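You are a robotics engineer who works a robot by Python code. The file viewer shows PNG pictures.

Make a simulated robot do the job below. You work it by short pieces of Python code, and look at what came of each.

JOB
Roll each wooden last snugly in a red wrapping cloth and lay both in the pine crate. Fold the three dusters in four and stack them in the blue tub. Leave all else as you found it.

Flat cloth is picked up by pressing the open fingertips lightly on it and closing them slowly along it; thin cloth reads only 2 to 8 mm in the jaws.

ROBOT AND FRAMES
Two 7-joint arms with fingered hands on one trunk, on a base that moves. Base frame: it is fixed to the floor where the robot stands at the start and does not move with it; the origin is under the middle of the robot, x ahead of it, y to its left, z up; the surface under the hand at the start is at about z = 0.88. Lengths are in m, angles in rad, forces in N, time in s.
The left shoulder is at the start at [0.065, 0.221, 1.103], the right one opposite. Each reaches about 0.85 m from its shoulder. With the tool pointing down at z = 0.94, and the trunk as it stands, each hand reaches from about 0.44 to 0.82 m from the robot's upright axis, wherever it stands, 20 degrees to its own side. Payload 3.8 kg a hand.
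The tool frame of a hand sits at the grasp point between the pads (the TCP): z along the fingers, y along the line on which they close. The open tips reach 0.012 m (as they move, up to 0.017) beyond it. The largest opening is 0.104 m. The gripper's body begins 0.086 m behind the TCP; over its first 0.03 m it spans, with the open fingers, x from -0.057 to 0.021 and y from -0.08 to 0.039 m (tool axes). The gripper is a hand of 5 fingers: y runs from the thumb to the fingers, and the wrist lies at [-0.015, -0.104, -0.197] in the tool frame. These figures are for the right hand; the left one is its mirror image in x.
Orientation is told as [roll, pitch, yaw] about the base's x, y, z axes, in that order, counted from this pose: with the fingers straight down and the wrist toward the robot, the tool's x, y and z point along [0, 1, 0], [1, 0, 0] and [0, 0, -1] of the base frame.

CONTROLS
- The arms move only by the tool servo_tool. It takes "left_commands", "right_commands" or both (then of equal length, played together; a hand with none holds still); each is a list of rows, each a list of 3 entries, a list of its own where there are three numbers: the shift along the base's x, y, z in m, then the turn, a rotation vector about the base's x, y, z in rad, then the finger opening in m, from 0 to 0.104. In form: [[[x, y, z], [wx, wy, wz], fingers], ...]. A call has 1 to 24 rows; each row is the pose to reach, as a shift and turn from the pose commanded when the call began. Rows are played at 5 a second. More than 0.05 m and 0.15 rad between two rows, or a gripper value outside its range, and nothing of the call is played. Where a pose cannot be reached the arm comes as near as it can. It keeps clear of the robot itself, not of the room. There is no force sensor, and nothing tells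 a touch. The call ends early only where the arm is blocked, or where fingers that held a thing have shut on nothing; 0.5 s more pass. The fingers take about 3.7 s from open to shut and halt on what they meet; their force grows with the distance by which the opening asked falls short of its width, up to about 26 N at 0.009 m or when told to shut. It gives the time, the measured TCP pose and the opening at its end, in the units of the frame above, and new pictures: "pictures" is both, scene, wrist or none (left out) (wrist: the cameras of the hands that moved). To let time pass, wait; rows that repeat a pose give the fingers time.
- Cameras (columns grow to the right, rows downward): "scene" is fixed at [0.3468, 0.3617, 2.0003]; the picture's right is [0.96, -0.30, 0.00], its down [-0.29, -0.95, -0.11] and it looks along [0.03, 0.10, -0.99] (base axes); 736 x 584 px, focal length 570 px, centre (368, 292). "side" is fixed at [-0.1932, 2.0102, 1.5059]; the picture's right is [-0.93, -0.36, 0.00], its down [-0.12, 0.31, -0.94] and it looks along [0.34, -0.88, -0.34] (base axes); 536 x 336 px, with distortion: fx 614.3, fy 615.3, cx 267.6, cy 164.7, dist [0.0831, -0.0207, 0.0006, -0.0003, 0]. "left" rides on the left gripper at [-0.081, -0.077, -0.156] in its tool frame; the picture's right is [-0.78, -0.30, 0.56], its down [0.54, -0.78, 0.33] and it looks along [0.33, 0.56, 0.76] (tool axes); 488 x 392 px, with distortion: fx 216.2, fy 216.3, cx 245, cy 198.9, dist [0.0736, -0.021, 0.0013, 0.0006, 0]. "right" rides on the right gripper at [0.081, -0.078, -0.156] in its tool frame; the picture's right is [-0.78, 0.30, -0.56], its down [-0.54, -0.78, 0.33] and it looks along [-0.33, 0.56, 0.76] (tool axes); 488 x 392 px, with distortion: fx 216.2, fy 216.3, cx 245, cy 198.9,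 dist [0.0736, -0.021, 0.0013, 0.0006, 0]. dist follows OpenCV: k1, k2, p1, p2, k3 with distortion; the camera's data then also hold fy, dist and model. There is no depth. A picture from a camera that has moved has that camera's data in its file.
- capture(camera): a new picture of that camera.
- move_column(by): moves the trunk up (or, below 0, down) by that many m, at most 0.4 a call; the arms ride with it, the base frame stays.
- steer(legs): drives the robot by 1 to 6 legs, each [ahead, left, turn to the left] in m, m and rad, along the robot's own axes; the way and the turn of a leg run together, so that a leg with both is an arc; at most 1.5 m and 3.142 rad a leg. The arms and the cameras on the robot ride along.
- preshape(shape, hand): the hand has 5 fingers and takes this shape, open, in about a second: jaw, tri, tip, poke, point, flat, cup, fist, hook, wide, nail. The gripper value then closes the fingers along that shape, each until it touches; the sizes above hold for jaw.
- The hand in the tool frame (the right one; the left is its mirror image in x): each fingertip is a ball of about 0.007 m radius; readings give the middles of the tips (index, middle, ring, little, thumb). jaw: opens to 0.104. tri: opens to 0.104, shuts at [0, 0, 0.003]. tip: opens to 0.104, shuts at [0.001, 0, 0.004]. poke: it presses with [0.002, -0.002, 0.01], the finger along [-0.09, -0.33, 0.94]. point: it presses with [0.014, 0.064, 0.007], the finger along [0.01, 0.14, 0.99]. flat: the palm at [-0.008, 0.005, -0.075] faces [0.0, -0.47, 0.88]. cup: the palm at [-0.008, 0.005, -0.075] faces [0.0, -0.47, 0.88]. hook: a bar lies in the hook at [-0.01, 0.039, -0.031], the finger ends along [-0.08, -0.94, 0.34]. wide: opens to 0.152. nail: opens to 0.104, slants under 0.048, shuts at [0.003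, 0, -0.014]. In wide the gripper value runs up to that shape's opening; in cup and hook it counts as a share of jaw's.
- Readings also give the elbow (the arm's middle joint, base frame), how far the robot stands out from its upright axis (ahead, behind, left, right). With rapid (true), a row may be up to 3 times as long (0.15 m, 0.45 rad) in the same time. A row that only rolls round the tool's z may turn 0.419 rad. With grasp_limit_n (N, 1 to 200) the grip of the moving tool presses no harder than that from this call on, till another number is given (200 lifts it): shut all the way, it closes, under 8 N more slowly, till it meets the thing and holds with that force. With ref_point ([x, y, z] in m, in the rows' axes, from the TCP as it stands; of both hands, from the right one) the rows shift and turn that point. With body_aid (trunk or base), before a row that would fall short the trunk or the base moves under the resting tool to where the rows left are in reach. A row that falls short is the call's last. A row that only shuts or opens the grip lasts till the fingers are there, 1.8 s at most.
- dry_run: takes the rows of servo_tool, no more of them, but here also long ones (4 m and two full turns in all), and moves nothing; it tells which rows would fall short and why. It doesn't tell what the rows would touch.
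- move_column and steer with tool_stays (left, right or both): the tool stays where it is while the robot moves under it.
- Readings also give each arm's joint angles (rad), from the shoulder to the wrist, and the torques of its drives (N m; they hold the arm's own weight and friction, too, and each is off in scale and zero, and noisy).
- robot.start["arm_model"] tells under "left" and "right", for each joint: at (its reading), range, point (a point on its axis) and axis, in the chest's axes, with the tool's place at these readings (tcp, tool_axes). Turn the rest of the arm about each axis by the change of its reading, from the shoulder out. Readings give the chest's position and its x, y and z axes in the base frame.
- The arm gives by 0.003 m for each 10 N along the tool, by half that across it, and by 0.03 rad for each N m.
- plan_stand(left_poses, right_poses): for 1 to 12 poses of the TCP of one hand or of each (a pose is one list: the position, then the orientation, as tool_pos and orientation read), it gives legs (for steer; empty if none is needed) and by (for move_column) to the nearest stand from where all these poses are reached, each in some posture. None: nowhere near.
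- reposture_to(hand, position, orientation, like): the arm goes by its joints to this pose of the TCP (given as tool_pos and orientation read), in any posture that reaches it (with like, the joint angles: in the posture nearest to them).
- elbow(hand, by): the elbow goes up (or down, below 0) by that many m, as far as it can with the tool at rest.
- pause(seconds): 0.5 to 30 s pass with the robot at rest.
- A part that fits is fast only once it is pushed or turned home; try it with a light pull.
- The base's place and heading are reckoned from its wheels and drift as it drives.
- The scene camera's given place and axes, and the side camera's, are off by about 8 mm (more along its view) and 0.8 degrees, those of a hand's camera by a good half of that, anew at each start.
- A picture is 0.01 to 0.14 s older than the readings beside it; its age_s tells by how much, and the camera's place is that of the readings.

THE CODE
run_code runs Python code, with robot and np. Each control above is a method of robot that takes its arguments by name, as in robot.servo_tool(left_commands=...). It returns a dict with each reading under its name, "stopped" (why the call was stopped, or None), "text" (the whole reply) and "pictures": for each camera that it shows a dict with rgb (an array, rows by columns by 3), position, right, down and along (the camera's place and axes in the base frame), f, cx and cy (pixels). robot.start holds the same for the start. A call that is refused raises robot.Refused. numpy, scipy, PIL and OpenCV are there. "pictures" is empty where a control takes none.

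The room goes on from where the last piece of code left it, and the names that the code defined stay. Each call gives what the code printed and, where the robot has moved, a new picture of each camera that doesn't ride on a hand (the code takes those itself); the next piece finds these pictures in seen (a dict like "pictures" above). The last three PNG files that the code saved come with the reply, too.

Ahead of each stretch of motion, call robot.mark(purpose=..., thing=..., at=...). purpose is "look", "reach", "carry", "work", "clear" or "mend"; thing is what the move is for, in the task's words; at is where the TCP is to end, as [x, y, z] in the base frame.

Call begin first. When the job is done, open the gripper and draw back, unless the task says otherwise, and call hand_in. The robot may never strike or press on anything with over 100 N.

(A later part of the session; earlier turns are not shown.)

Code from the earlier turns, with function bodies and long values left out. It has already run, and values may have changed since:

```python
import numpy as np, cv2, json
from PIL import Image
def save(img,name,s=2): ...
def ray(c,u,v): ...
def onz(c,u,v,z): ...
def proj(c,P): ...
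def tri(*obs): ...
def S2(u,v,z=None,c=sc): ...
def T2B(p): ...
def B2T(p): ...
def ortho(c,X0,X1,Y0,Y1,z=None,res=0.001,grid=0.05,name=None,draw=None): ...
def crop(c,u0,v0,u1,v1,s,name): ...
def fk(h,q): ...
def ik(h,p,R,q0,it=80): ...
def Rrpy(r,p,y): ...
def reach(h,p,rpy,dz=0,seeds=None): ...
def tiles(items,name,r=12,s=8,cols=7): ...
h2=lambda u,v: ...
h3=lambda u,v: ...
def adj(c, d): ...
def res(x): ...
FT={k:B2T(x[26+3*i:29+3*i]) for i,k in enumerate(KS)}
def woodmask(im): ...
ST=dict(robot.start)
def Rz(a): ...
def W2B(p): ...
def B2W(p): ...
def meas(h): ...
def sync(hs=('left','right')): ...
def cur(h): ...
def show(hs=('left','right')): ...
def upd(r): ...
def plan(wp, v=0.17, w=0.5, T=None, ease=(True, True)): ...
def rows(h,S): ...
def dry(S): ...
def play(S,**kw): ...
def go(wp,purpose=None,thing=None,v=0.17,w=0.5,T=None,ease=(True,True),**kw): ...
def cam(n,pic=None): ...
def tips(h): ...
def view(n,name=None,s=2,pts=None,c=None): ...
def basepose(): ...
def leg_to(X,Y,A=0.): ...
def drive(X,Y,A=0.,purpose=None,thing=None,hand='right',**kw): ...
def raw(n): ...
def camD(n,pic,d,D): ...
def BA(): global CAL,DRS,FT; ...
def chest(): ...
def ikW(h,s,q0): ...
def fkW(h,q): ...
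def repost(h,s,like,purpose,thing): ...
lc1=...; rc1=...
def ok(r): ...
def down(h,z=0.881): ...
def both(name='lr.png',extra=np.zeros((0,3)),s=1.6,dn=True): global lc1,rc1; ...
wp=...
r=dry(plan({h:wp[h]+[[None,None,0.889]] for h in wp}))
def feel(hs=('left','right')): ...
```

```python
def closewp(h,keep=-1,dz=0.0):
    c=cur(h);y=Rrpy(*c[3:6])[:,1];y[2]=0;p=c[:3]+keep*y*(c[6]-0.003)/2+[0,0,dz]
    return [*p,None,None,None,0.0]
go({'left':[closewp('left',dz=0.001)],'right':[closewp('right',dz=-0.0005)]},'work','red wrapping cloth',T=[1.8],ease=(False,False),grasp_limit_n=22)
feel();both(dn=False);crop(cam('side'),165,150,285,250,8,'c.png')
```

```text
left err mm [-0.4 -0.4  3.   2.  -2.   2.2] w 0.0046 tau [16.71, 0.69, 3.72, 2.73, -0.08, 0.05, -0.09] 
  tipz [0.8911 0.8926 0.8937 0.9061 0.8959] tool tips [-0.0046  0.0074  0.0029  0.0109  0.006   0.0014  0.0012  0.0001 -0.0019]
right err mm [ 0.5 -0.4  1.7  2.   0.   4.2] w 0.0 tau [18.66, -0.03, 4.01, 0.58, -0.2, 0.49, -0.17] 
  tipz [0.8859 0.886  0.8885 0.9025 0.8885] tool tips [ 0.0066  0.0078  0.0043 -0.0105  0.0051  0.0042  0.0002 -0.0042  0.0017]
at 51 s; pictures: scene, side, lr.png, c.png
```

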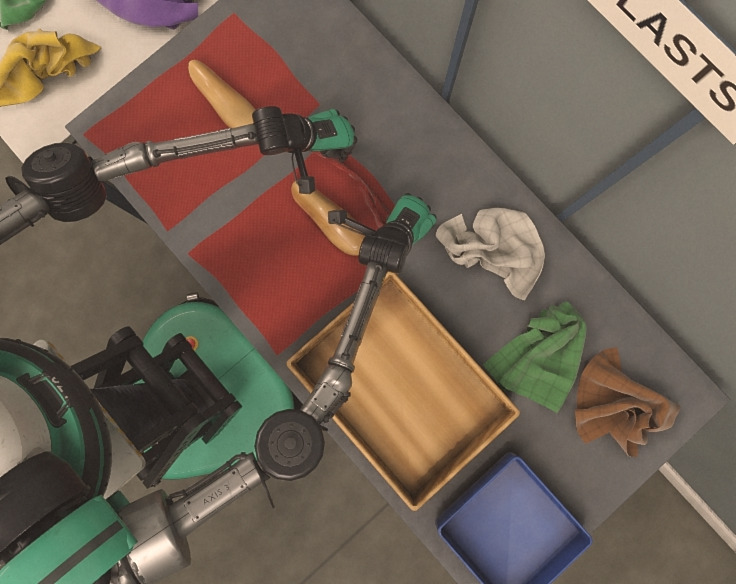

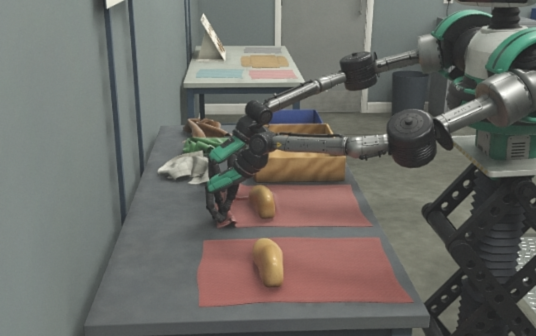

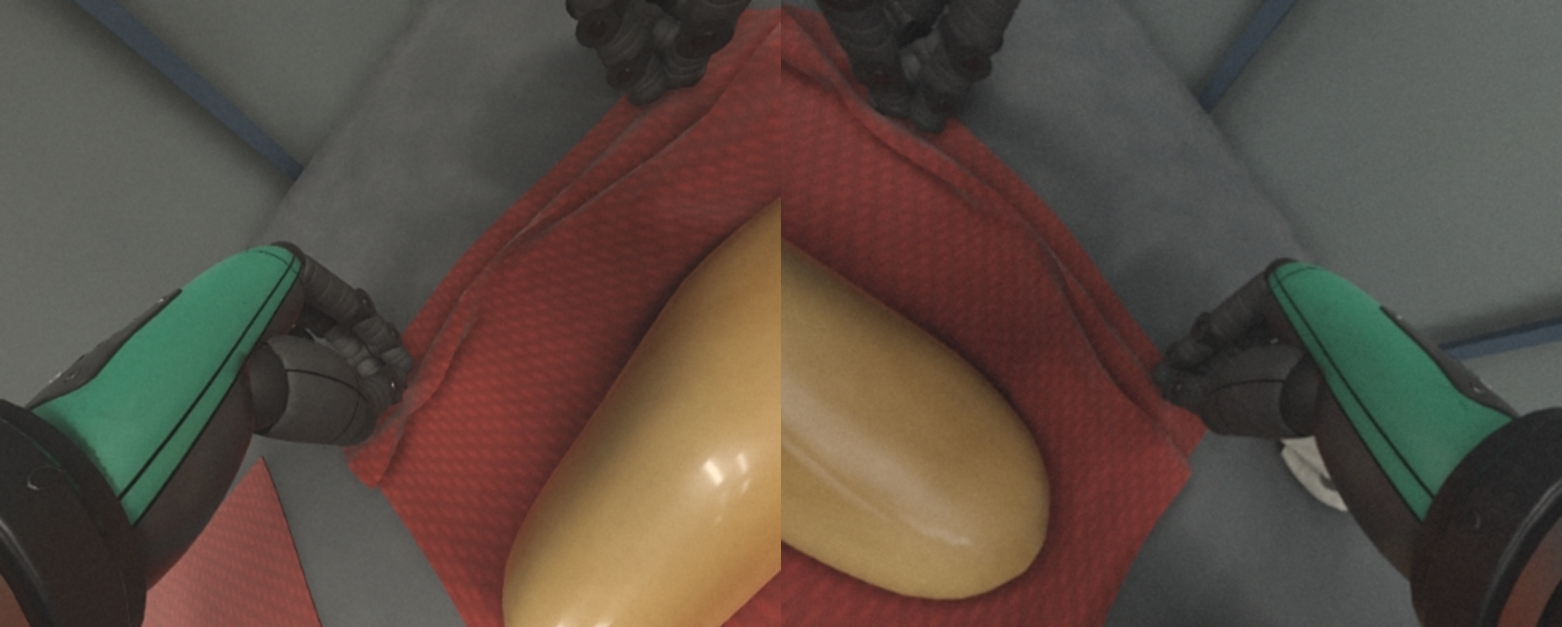

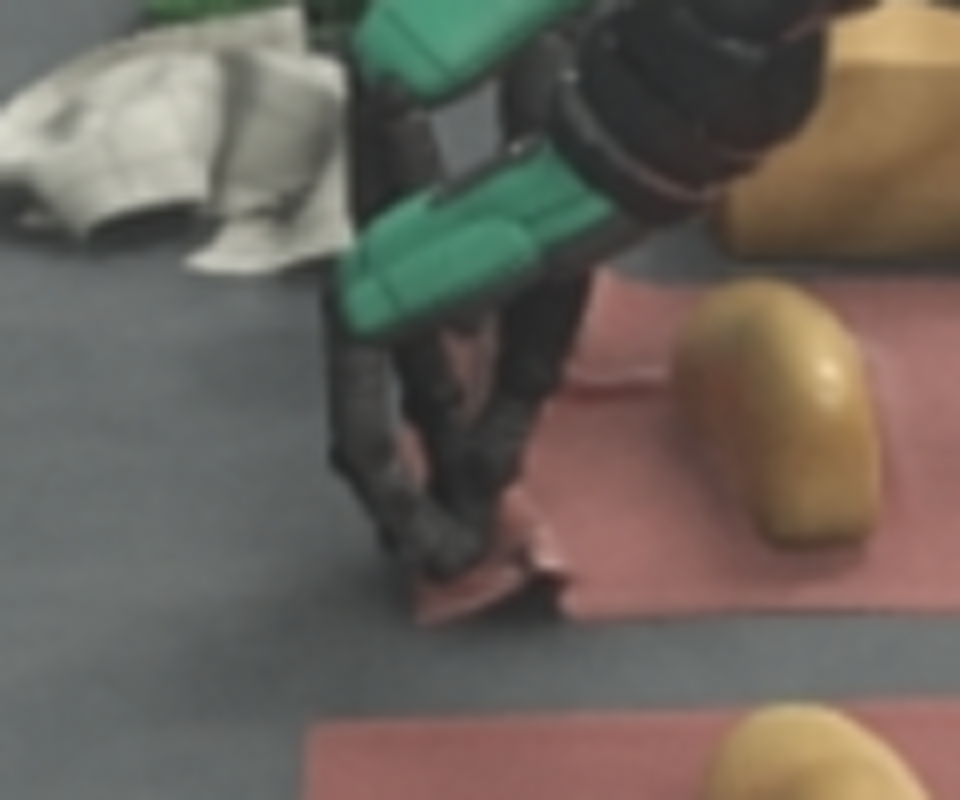

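```python
go({'left':[[0.678,None,0.915]],'right':[[0.677,None,0.913]]},'work','red wrapping cloth',T=[0.8])
feel();both(dn=False);crop(cam('side'),165,150,285,250,8,'c.png')
```

```text
STOP stopped in row 2 (right hand): the held thing left the tool; the commanded pose is now the measured one 0.02072957605850339 time: 52.4
left_tool_pos: [0.4043, 0.7521, 0.8961]
left_orientation: [0.002, 0.001, 0.124]
left_width: 0.0
left_shape: jaw
left_fingertips: [[-0.0067, 0.0037, 0.0055], [0.0133, 0.0, 0.0045], [0.0285, -0.0001, 0.0006], [0.0423, 0.0023, -0.0115], [0.0026, 0.0012, 0.002]]
left_joint angles: [1.168, 0.236, -1.124, 0.794, 0.883, -0.855, 0.246]
left_joint torques: [19.55, 0.23, 5.09, 3.95, -0.17, 0.59, 0.09]
left_elbow: [-0.028, 0.748, 1.1371]
right_tool_pos: [0.4814, 0.5783, 0.8926]
right_orientation: [0.0, 0.005, 0.726]
right_width: 0.0
right_shape: jaw
right_fingertips: [[0.006, 0.0039, 0.0053], 
left err mm [0. 0. 0. 0. 0. 0.] w 0.0 tau [19.55, 0.23, 5.09, 3.95, -0.17, 0.59, 0.09] 
  tipz [0.8906 0.8916 0.8956 0.9077 0.8941] tool tips [-0.0067  0.0037  0.0055  0.0133  0.      0.0045  0.0026  0.0012  0.002 ]
right err mm [0. 0. 0. 0. 0. 0.] w 0.0 tau [20.5, -0.39, 4.84, 0.64, -0.1, 0.84, -0.18] 
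  tipz [0.8873 0.8886 0.8924 0.9044 0.8913] tool tips [ 0.006   0.0039  0.0053 -0.0117  0.0016  0.004  -0.0026  0.0017  0.0013]
at 54 s; pictures: scene, side, lr.png, c.png
```

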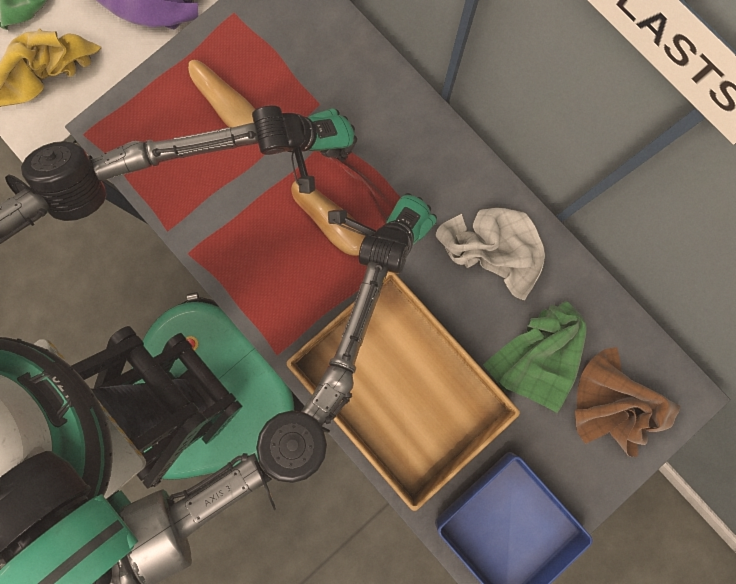

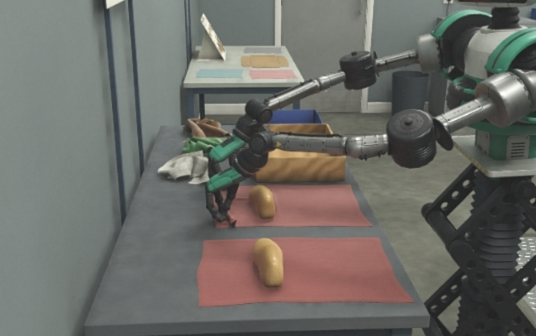

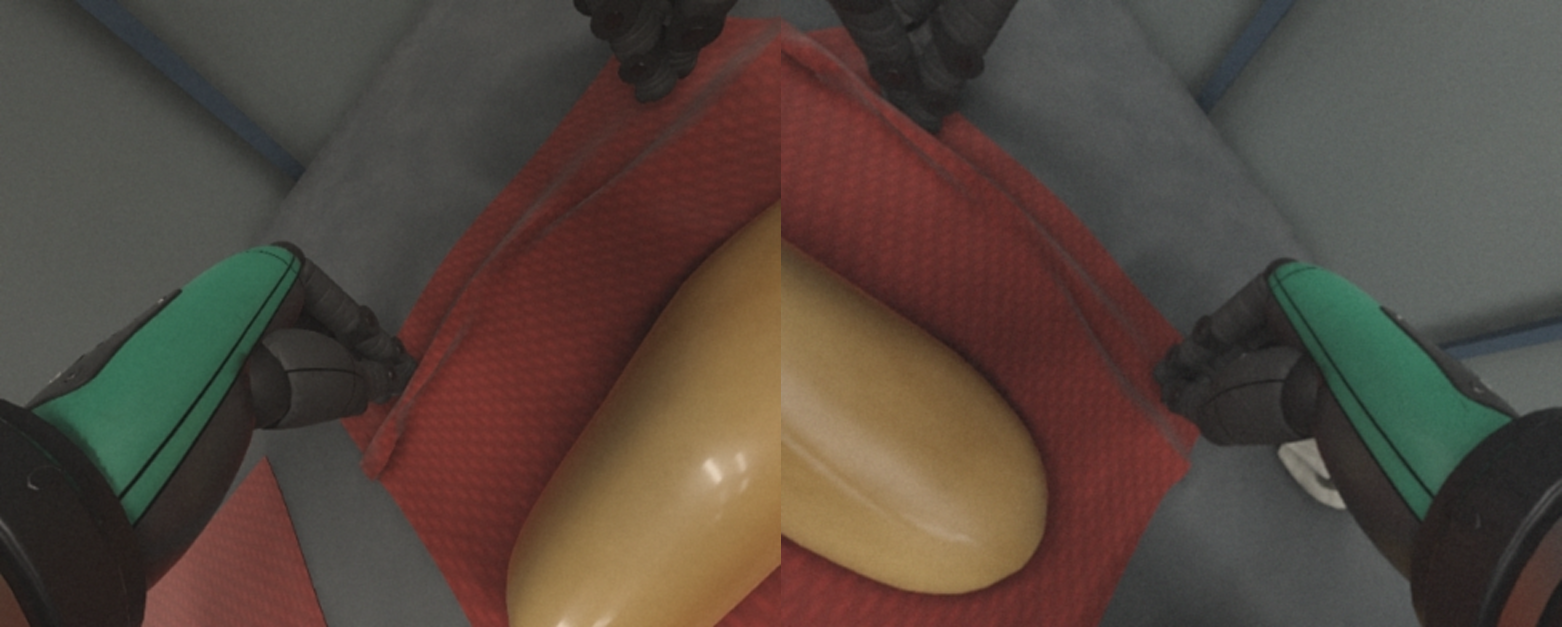

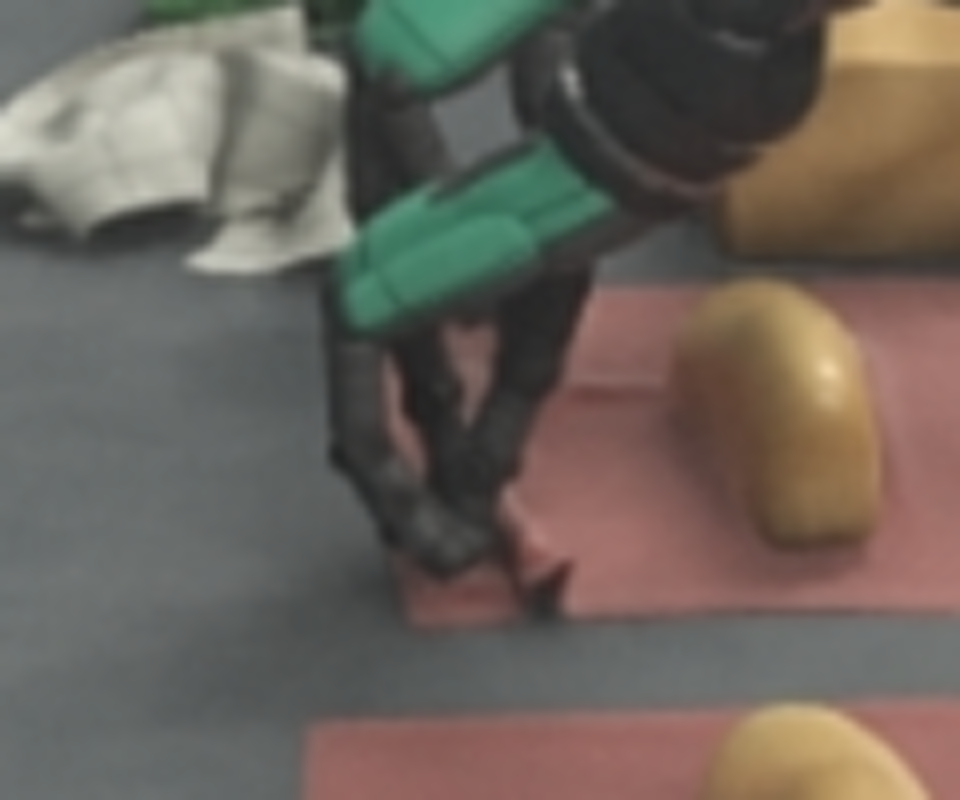

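```python
show()
Image.fromarray(np.vstack([np.hstack([ortho(c,0.6,0.74,0.28,0.6,z=z,res=.0004,draw=np.r_[tips('left'),tips('right')]) for c in(lc1,rc1)]) for z in(0.881,0.891)])).save('o.png')
ortho(cam('scene'),0.29,0.76,0.26,0.62,z=0.881,res=.0005,name='o2.png');
```

```text
t 52.4 stopped stopped in row 2 (right hand): the held thing left the tool; the commanded pose is now the measured one base [-0.1856, 0.3901, 0.419] chest [-0.1998, 0.3826, 1.2536]
left [ 0.6813  0.5359  0.8961  0.002   0.001  -0.2978] cmd [ 0.6813  0.5359  0.8961  0.002   0.001  -0.2978  0.    ] w 0.0 
   q [1.168, 0.236, -1.124, 0.794, 0.883, -0.855, 0.246] tau [19.55, 0.23, 5.09, 3.95, -0.17, 0.59, 0.09] elb [0.2852 0.7092 1.1371]
right [0.6804 0.3458 0.8926 0.     0.005  0.3042] cmd [0.6804 0.3458 0.8926 0.     0.005  0.3042 0.    ] w 0.0 
   q [1.356, 0.293, -1.606, 0.796, 1.265, -0.696, 0.326] tau [20.5, -0.39, 4.84, 0.64, -0.1, 0.84, -0.18] elb [0.2957 0.1684 1.1759]
at 56 s; pictures: o.png, o2.png
```

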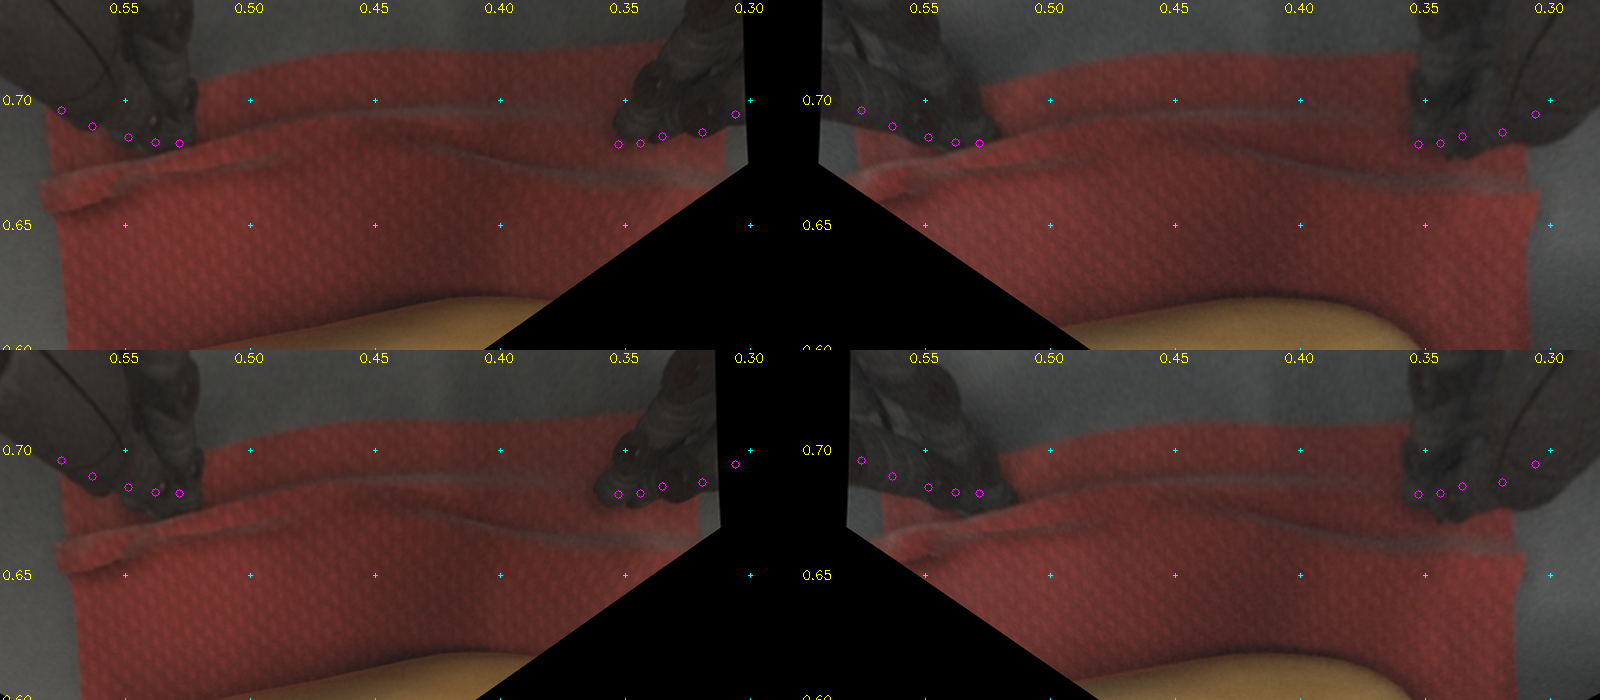

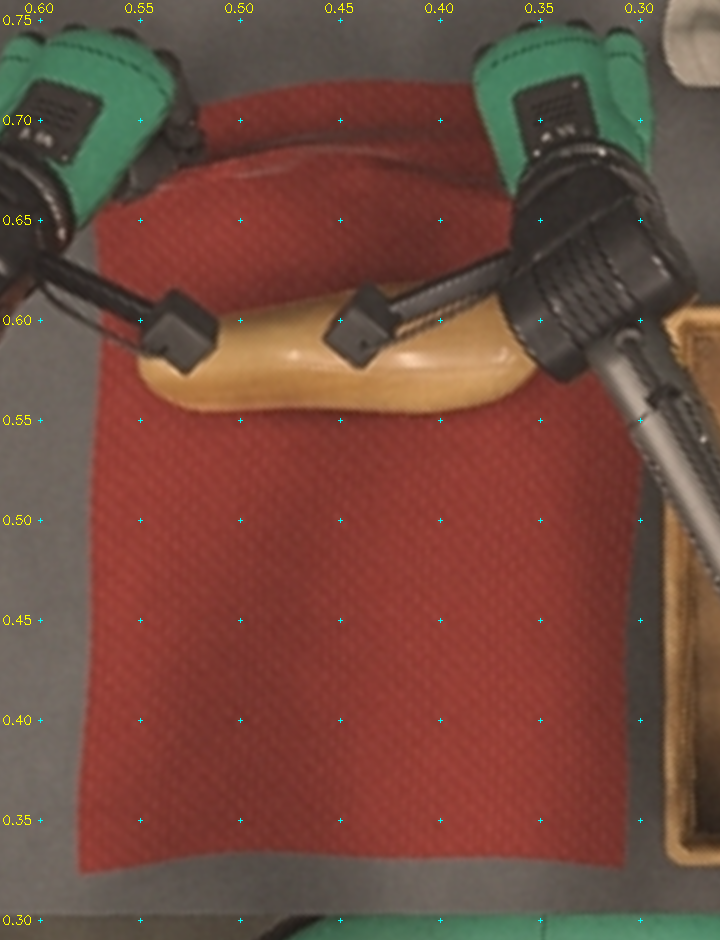

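```python
go({'left':[[0.682,None,0.8925,0,0.03,-0.3,0.0],[0.704,0.536,0.8925,0,0.03,-0.3,0.0],[0.706,0.534,0.91,0,-0.02,-0.3,0.015],[0.696,0.531,0.908,0,-0.06,-0.3,0.044]],
    'right':[[0.681,None,0.8895,0,0.03,0.3,0.0],[0.69,0.346,0.8895,0,0.03,0.3,0.0],[0.696,0.349,0.908,0,-0.02,0.3,0.015],[0.695,0.352,0.905,0,-0.06,0.3,0.044]]},'mend','red wrapping cloth',T=[0.2,0.6,0.6,1.0])
print(ST['time']);feel();both()
Image.fromarray(np.hstack([ortho(c,0.6,0.76,0.28,0.6,z=0.881,res=.0004,draw=np.r_[tips('left'),tips('right')]) for c in(lc1,rc1)])).save('o.png')
```

```text
60.4
left err mm [-0.6  0.5  0.2  2.  -1.   2.2] w 0.0427 tau [19.7, -0.26, 5.05, 3.9, -0.07, 0.76, 0.04] 
  tipz [0.9062 0.9058 0.9102 0.9217 0.9034] tool tips [-0.0064  0.0287  0.0037  0.0119  0.0291  0.0042 -0.0004 -0.0295  0.003 ]
right err mm [-0.7  0.7  0.9  4.   0.  -0.8] w 0.0424 tau [21.14, 0.29, 4.34, 1.15, -0.22, 0.93, -0.12] 
  tipz [0.904  0.9043 0.9083 0.9189 0.9011] tool tips [ 0.0064  0.0297  0.0037 -0.0116  0.0283  0.0033 -0.0014 -0.0294  0.003 ]
at 60 s; pictures: scene, side, lr.png, o.png
```

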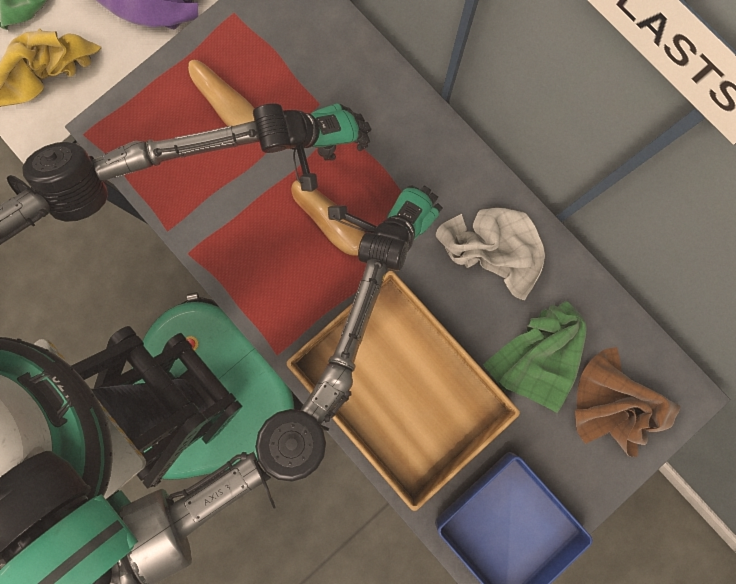

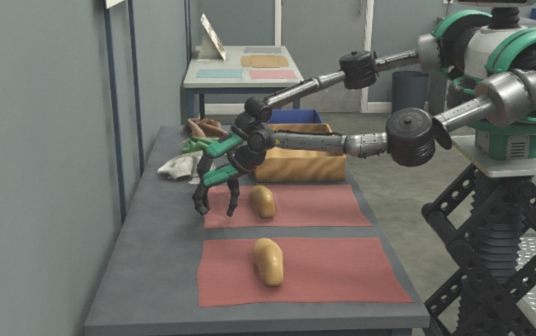

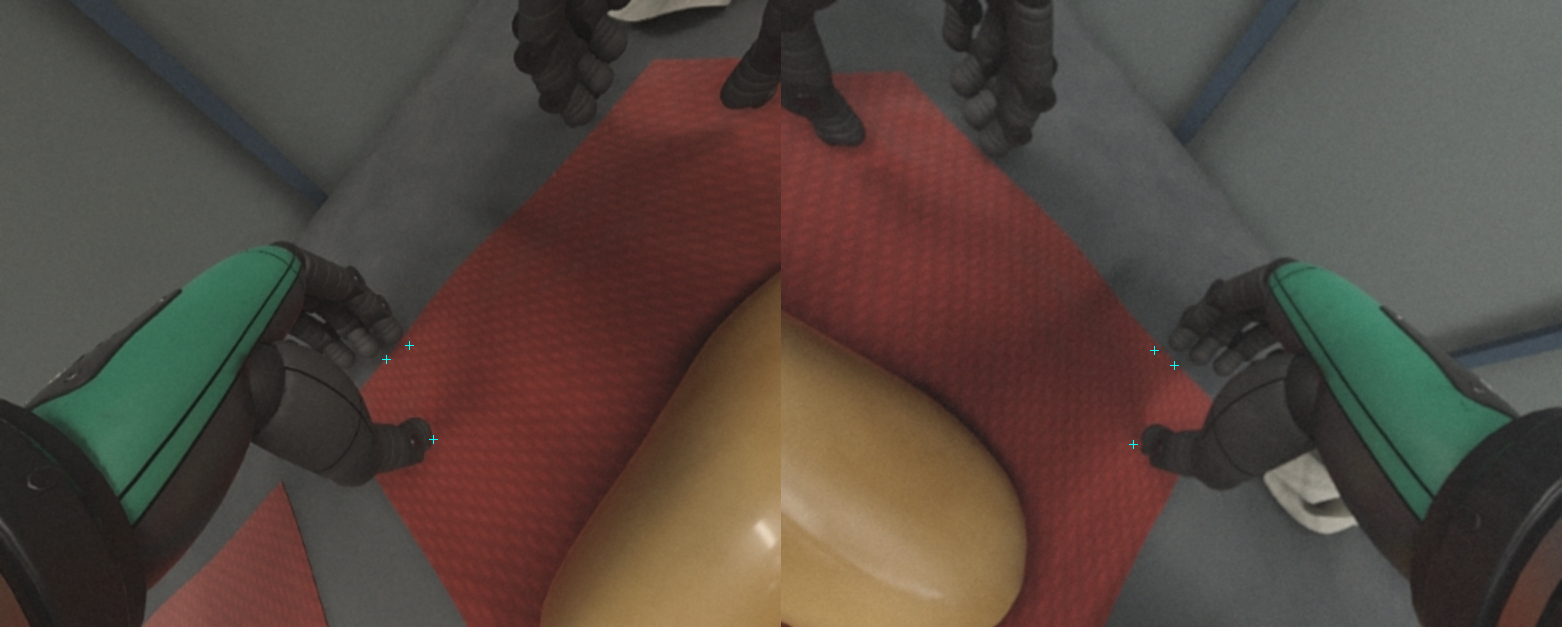

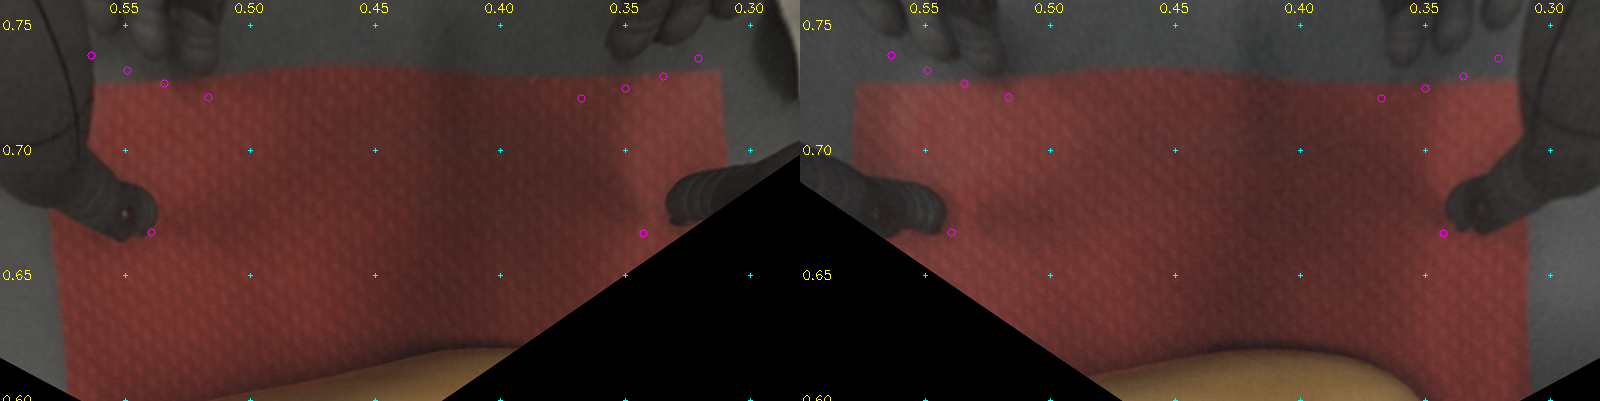

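```python
go({'left':[[0.694,None,0.8885]],'right':[[0.694,None,0.885]]},'work','red wrapping cloth',T=[0.8])
feel()
def closewp(h,w1=0.0,keep=-1,dz=0.0):
    c=cur(h);y=Rrpy(*c[3:6])[:,1];y[2]=0;p=c[:3]+keep*y*(c[6]-max(w1,0.004))/2+[0,0,dz]
    return [*p,None,None,None,w1]
t0=ST['time']
go({h:[closewp(h,0.022,keep=-0.8)] for h in('left','right')},T=[1.2],ease=(False,False))
print(ST['time']-t0);feel();both(dn=False);crop(cam('side'),165,150,285,250,8,'c.png')
```

```text
left err mm [-1.4  0.4  7.4  0.  -1.   0.2] w 0.0443 tau [13.02, -0.67, 2.52, 1.49, 0.1, -0.17, 0.0] 
  tipz [0.894  0.8935 0.8978 0.9093 0.8907] tool tips [-0.0064  0.0287  0.0037  0.0119  0.0291  0.0042  0.0009 -0.0287  0.0035]
right err mm [-2.7  0.9  6.7  5.   1.   0.2] w 0.0435 tau [16.82, 0.33, 2.77, 1.26, -0.07, 0.43, -0.17] 
  tipz [0.8898 0.89   0.894  0.9047 0.8869] tool tips [ 0.0064  0.0297  0.0037 -0.0116  0.0283  0.0033 -0.0013 -0.0289  0.0031]
1.6999999999999957
left err mm [ 0.2 -0.3  4.9  2.  -8.   0.2] w 0.0181 tau [13.89, 0.54, 3.1, 2.22, 0.05, -0.44, -0.02] 
  tipz [0.8919 0.8917 0.8948 0.9063 0.8918] tool tips [-0.0063  0.0132  0.0024  0.011   0.0163  0.0028 -0.0001 -0.0091  0.001 ]
right err mm [-1.7  0.9  2.3  4.   1.  -0.8] w 0.0197 tau [19.32, -0.01, 4.5, 1.32, -0.23, 0.77, -0.1] 
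  tipz [0.8857 0.8862 0.8885 0.8995 0.8891] tool tips [ 0.0065  0.0122  0.0023 -0.0115  0.0149  0.0019  0.0019 -0.0038 -0.002 ]
at 64 s; pictures: scene, side, lr.png, c.png
```

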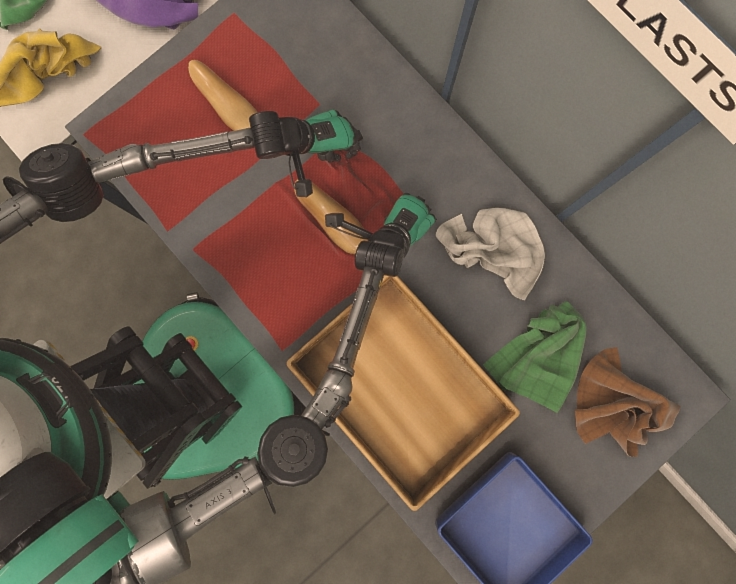

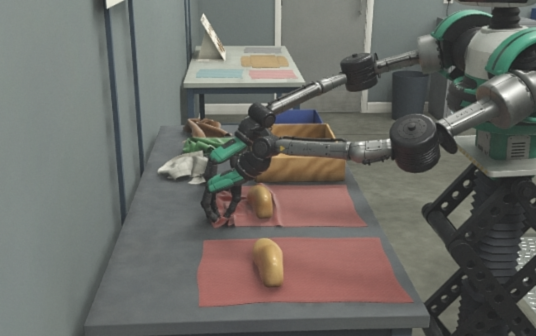

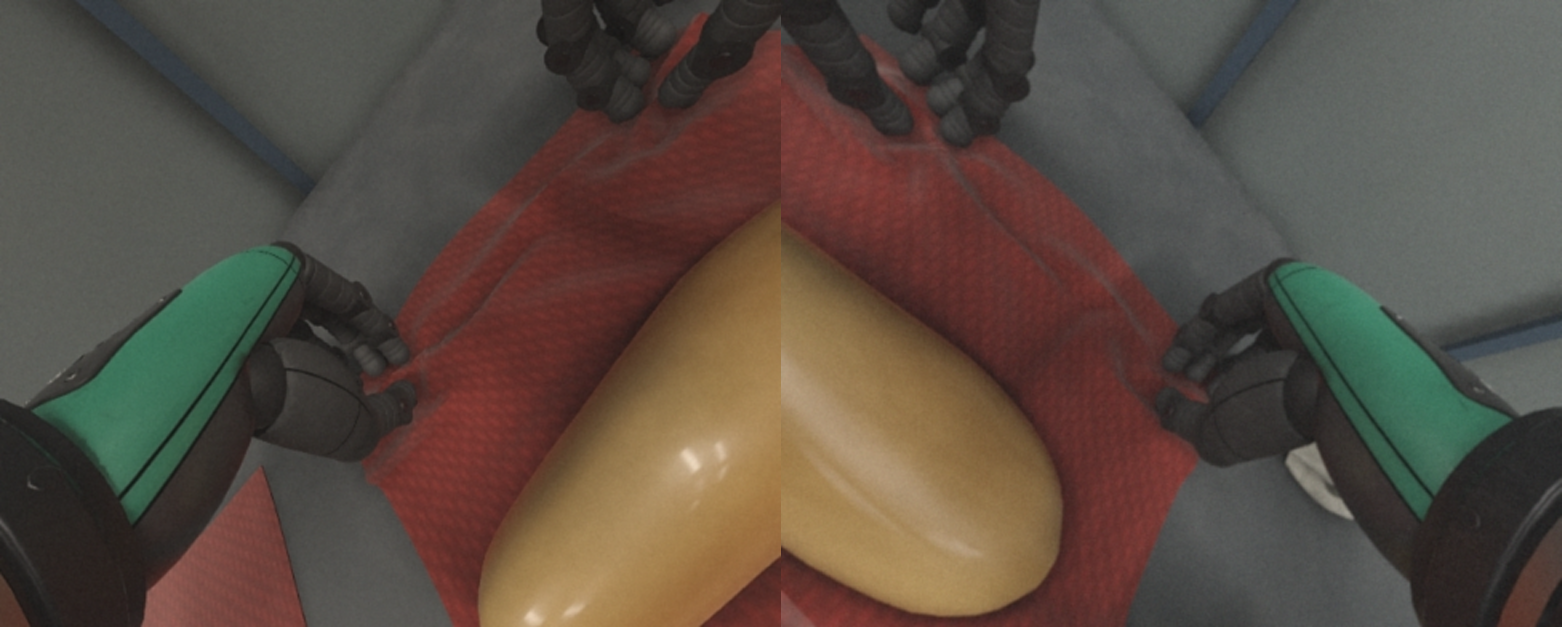

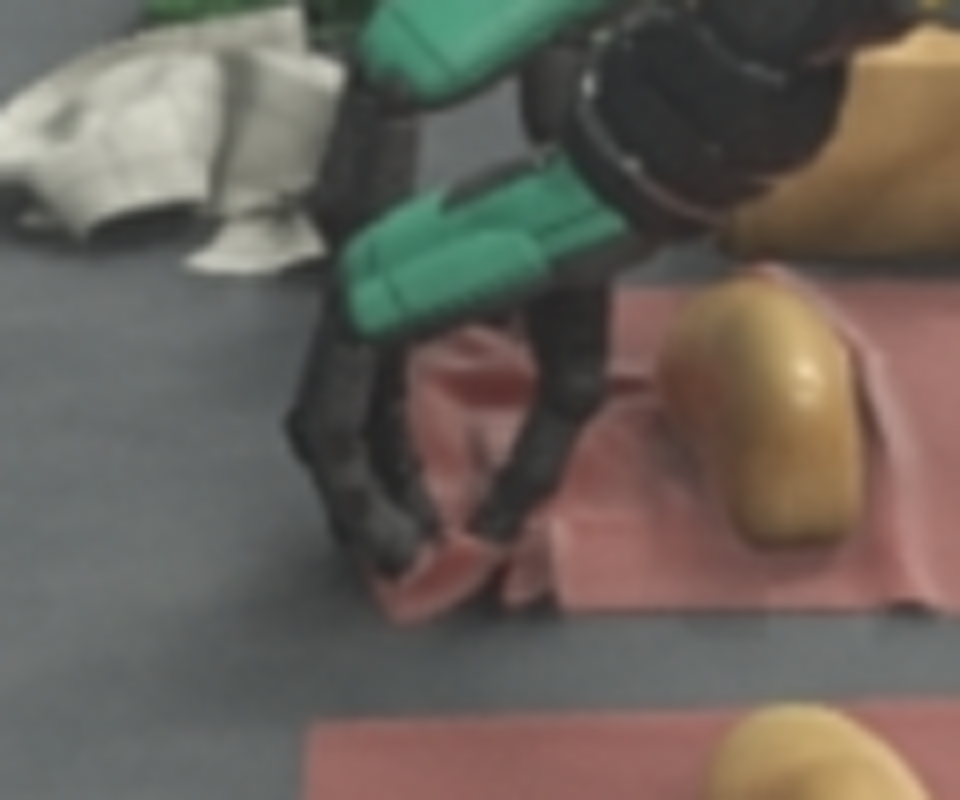

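```python
go({'left':[[None,None,0.891,None,None,None,0.0]],'right':[[None,None,0.8865,None,None,None,0.0]]},T=[1.0],ease=(False,False))
feel();both('lr0.png',dn=False)
go({'left':[[0.678,None,0.915]],'right':[[0.678,None,0.912]]},'work','red wrapping cloth',T=[0.8])
feel();both(dn=False);crop(cam('side'),165,150,285,250,8,'c.png')
```

```text
left err mm [-0.8  0.7  2.   2.  -5.   2.2] w 0.0084 tau [17.77, -0.25, 4.11, 3.11, 0.0, 0.41, 0.04] 
  tipz [0.8916 0.892  0.894  0.9063 0.896 ] tool tips [-0.007   0.0075  0.0019  0.0109  0.0102  0.0017  0.0001  0.0023 -0.0029]
right err mm [-1.5  0.3  2.4  3.  -1.  -0.8] w 0.0041 tau [18.67, 0.44, 4.25, 1.21, -0.16, 0.78, -0.11] 
  tipz [0.8863 0.8861 0.8887 0.9014 0.8919] tool tips [ 0.0076  0.0076  0.0031 -0.0112  0.0083  0.0033  0.0003  0.0044 -0.0027]
left err mm [-0.5  0.5 -0.2  2.  -3.   2.2] w 0.0046 tau [19.38, -0.34, 6.14, 3.23, -0.13, 0.63, 0.02] 
  tipz [0.9118 0.912  0.9153 0.9277 0.9167] tool tips [-0.0038  0.009   0.0036  0.0101  0.0097  0.0034 -0.0004  0.0024 -0.0018]
right err mm [-1.5  0.3  1.6  4.   1.  -0.8] w 0.0003 tau [21.45, -0.34, 5.86, 1.05, -0.37, 0.81, -0.08] 
  tipz [0.9099 0.9113 0.9129 0.9251 0.9158] tool tips [ 0.0084  0.007   0.0042 -0.0114  0.0054  0.0026  0.0001  0.0065 -0.0018]
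at 68 s; pictures: scene, side, lr0.png, lr.png, c.png
```

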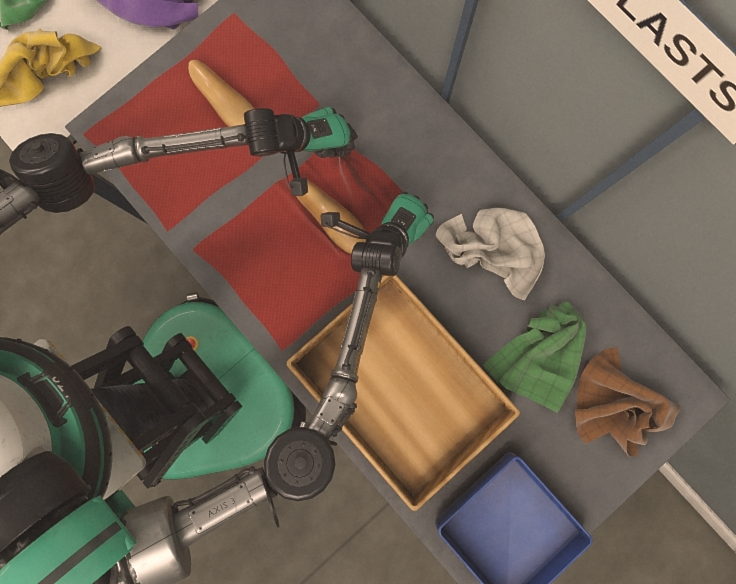

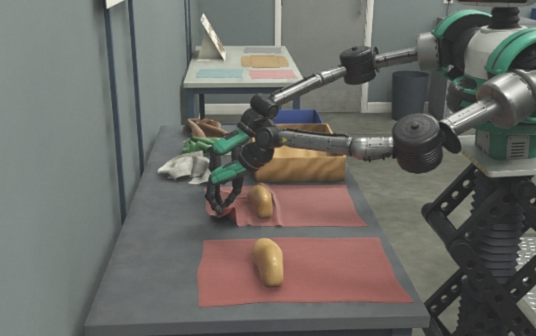

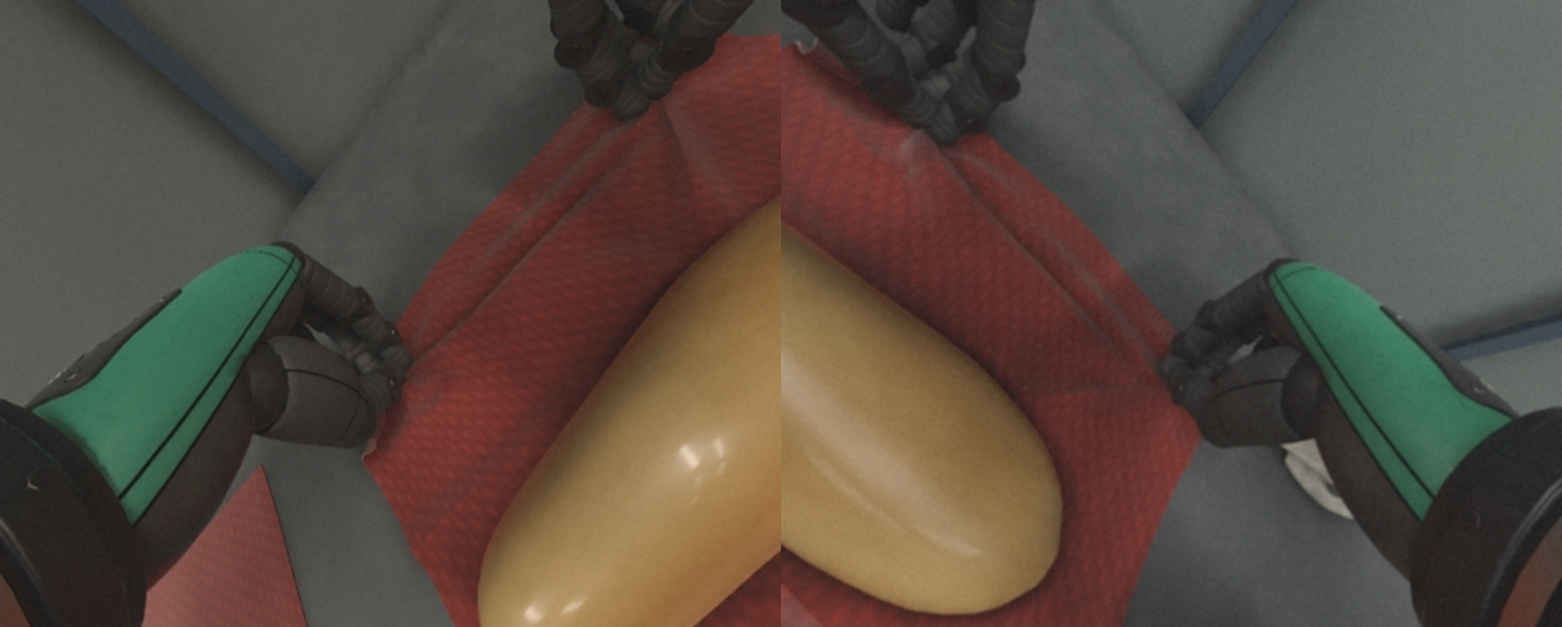

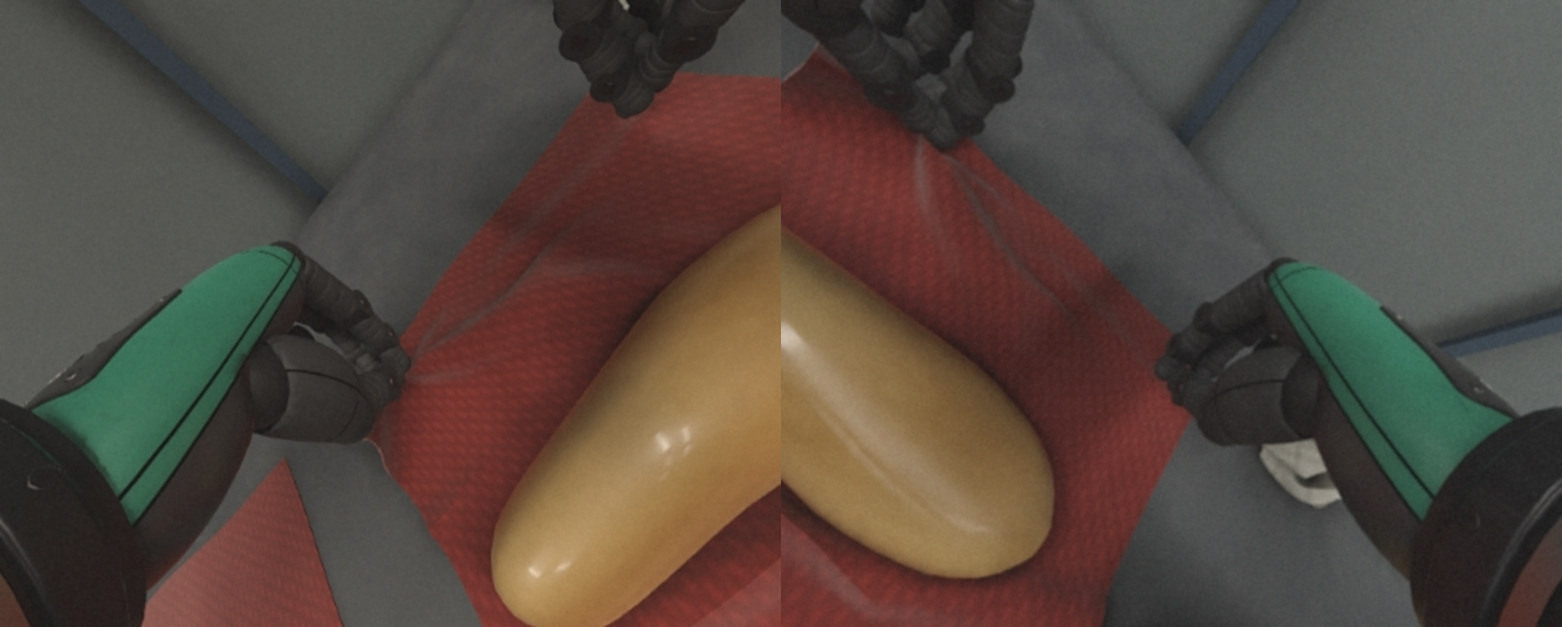

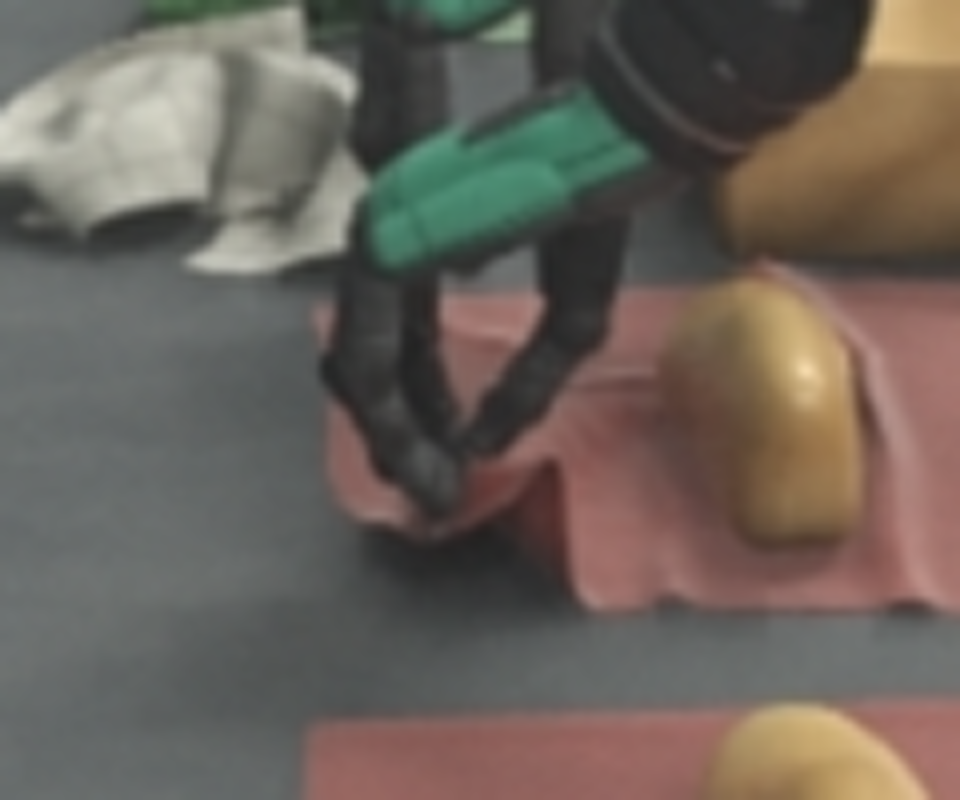

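```python
Image.fromarray(np.hstack([ortho(c,0.58,0.76,0.28,0.6,z=0.881,res=.0004,draw=np.r_[tips('left'),tips('right')]) for c in(lc1,rc1)])).save('o.png')
ortho(cam('scene'),0.29,0.76,0.26,0.62,z=0.881,res=.0005,name='o2.png')
Image.fromarray(np.hstack([cv2.resize(lc1['rgb'][0:130,300:488],None,fx=4,fy=4,interpolation=cv2.INTER_CUBIC),cv2.resize(rc1['rgb'][0:130,0:188],None,fx=4,fy=4,interpolation=cv2.INTER_CUBIC)])).save('c.png')
```

```text
at 68 s; pictures: o.png, o2.png, c.png
```

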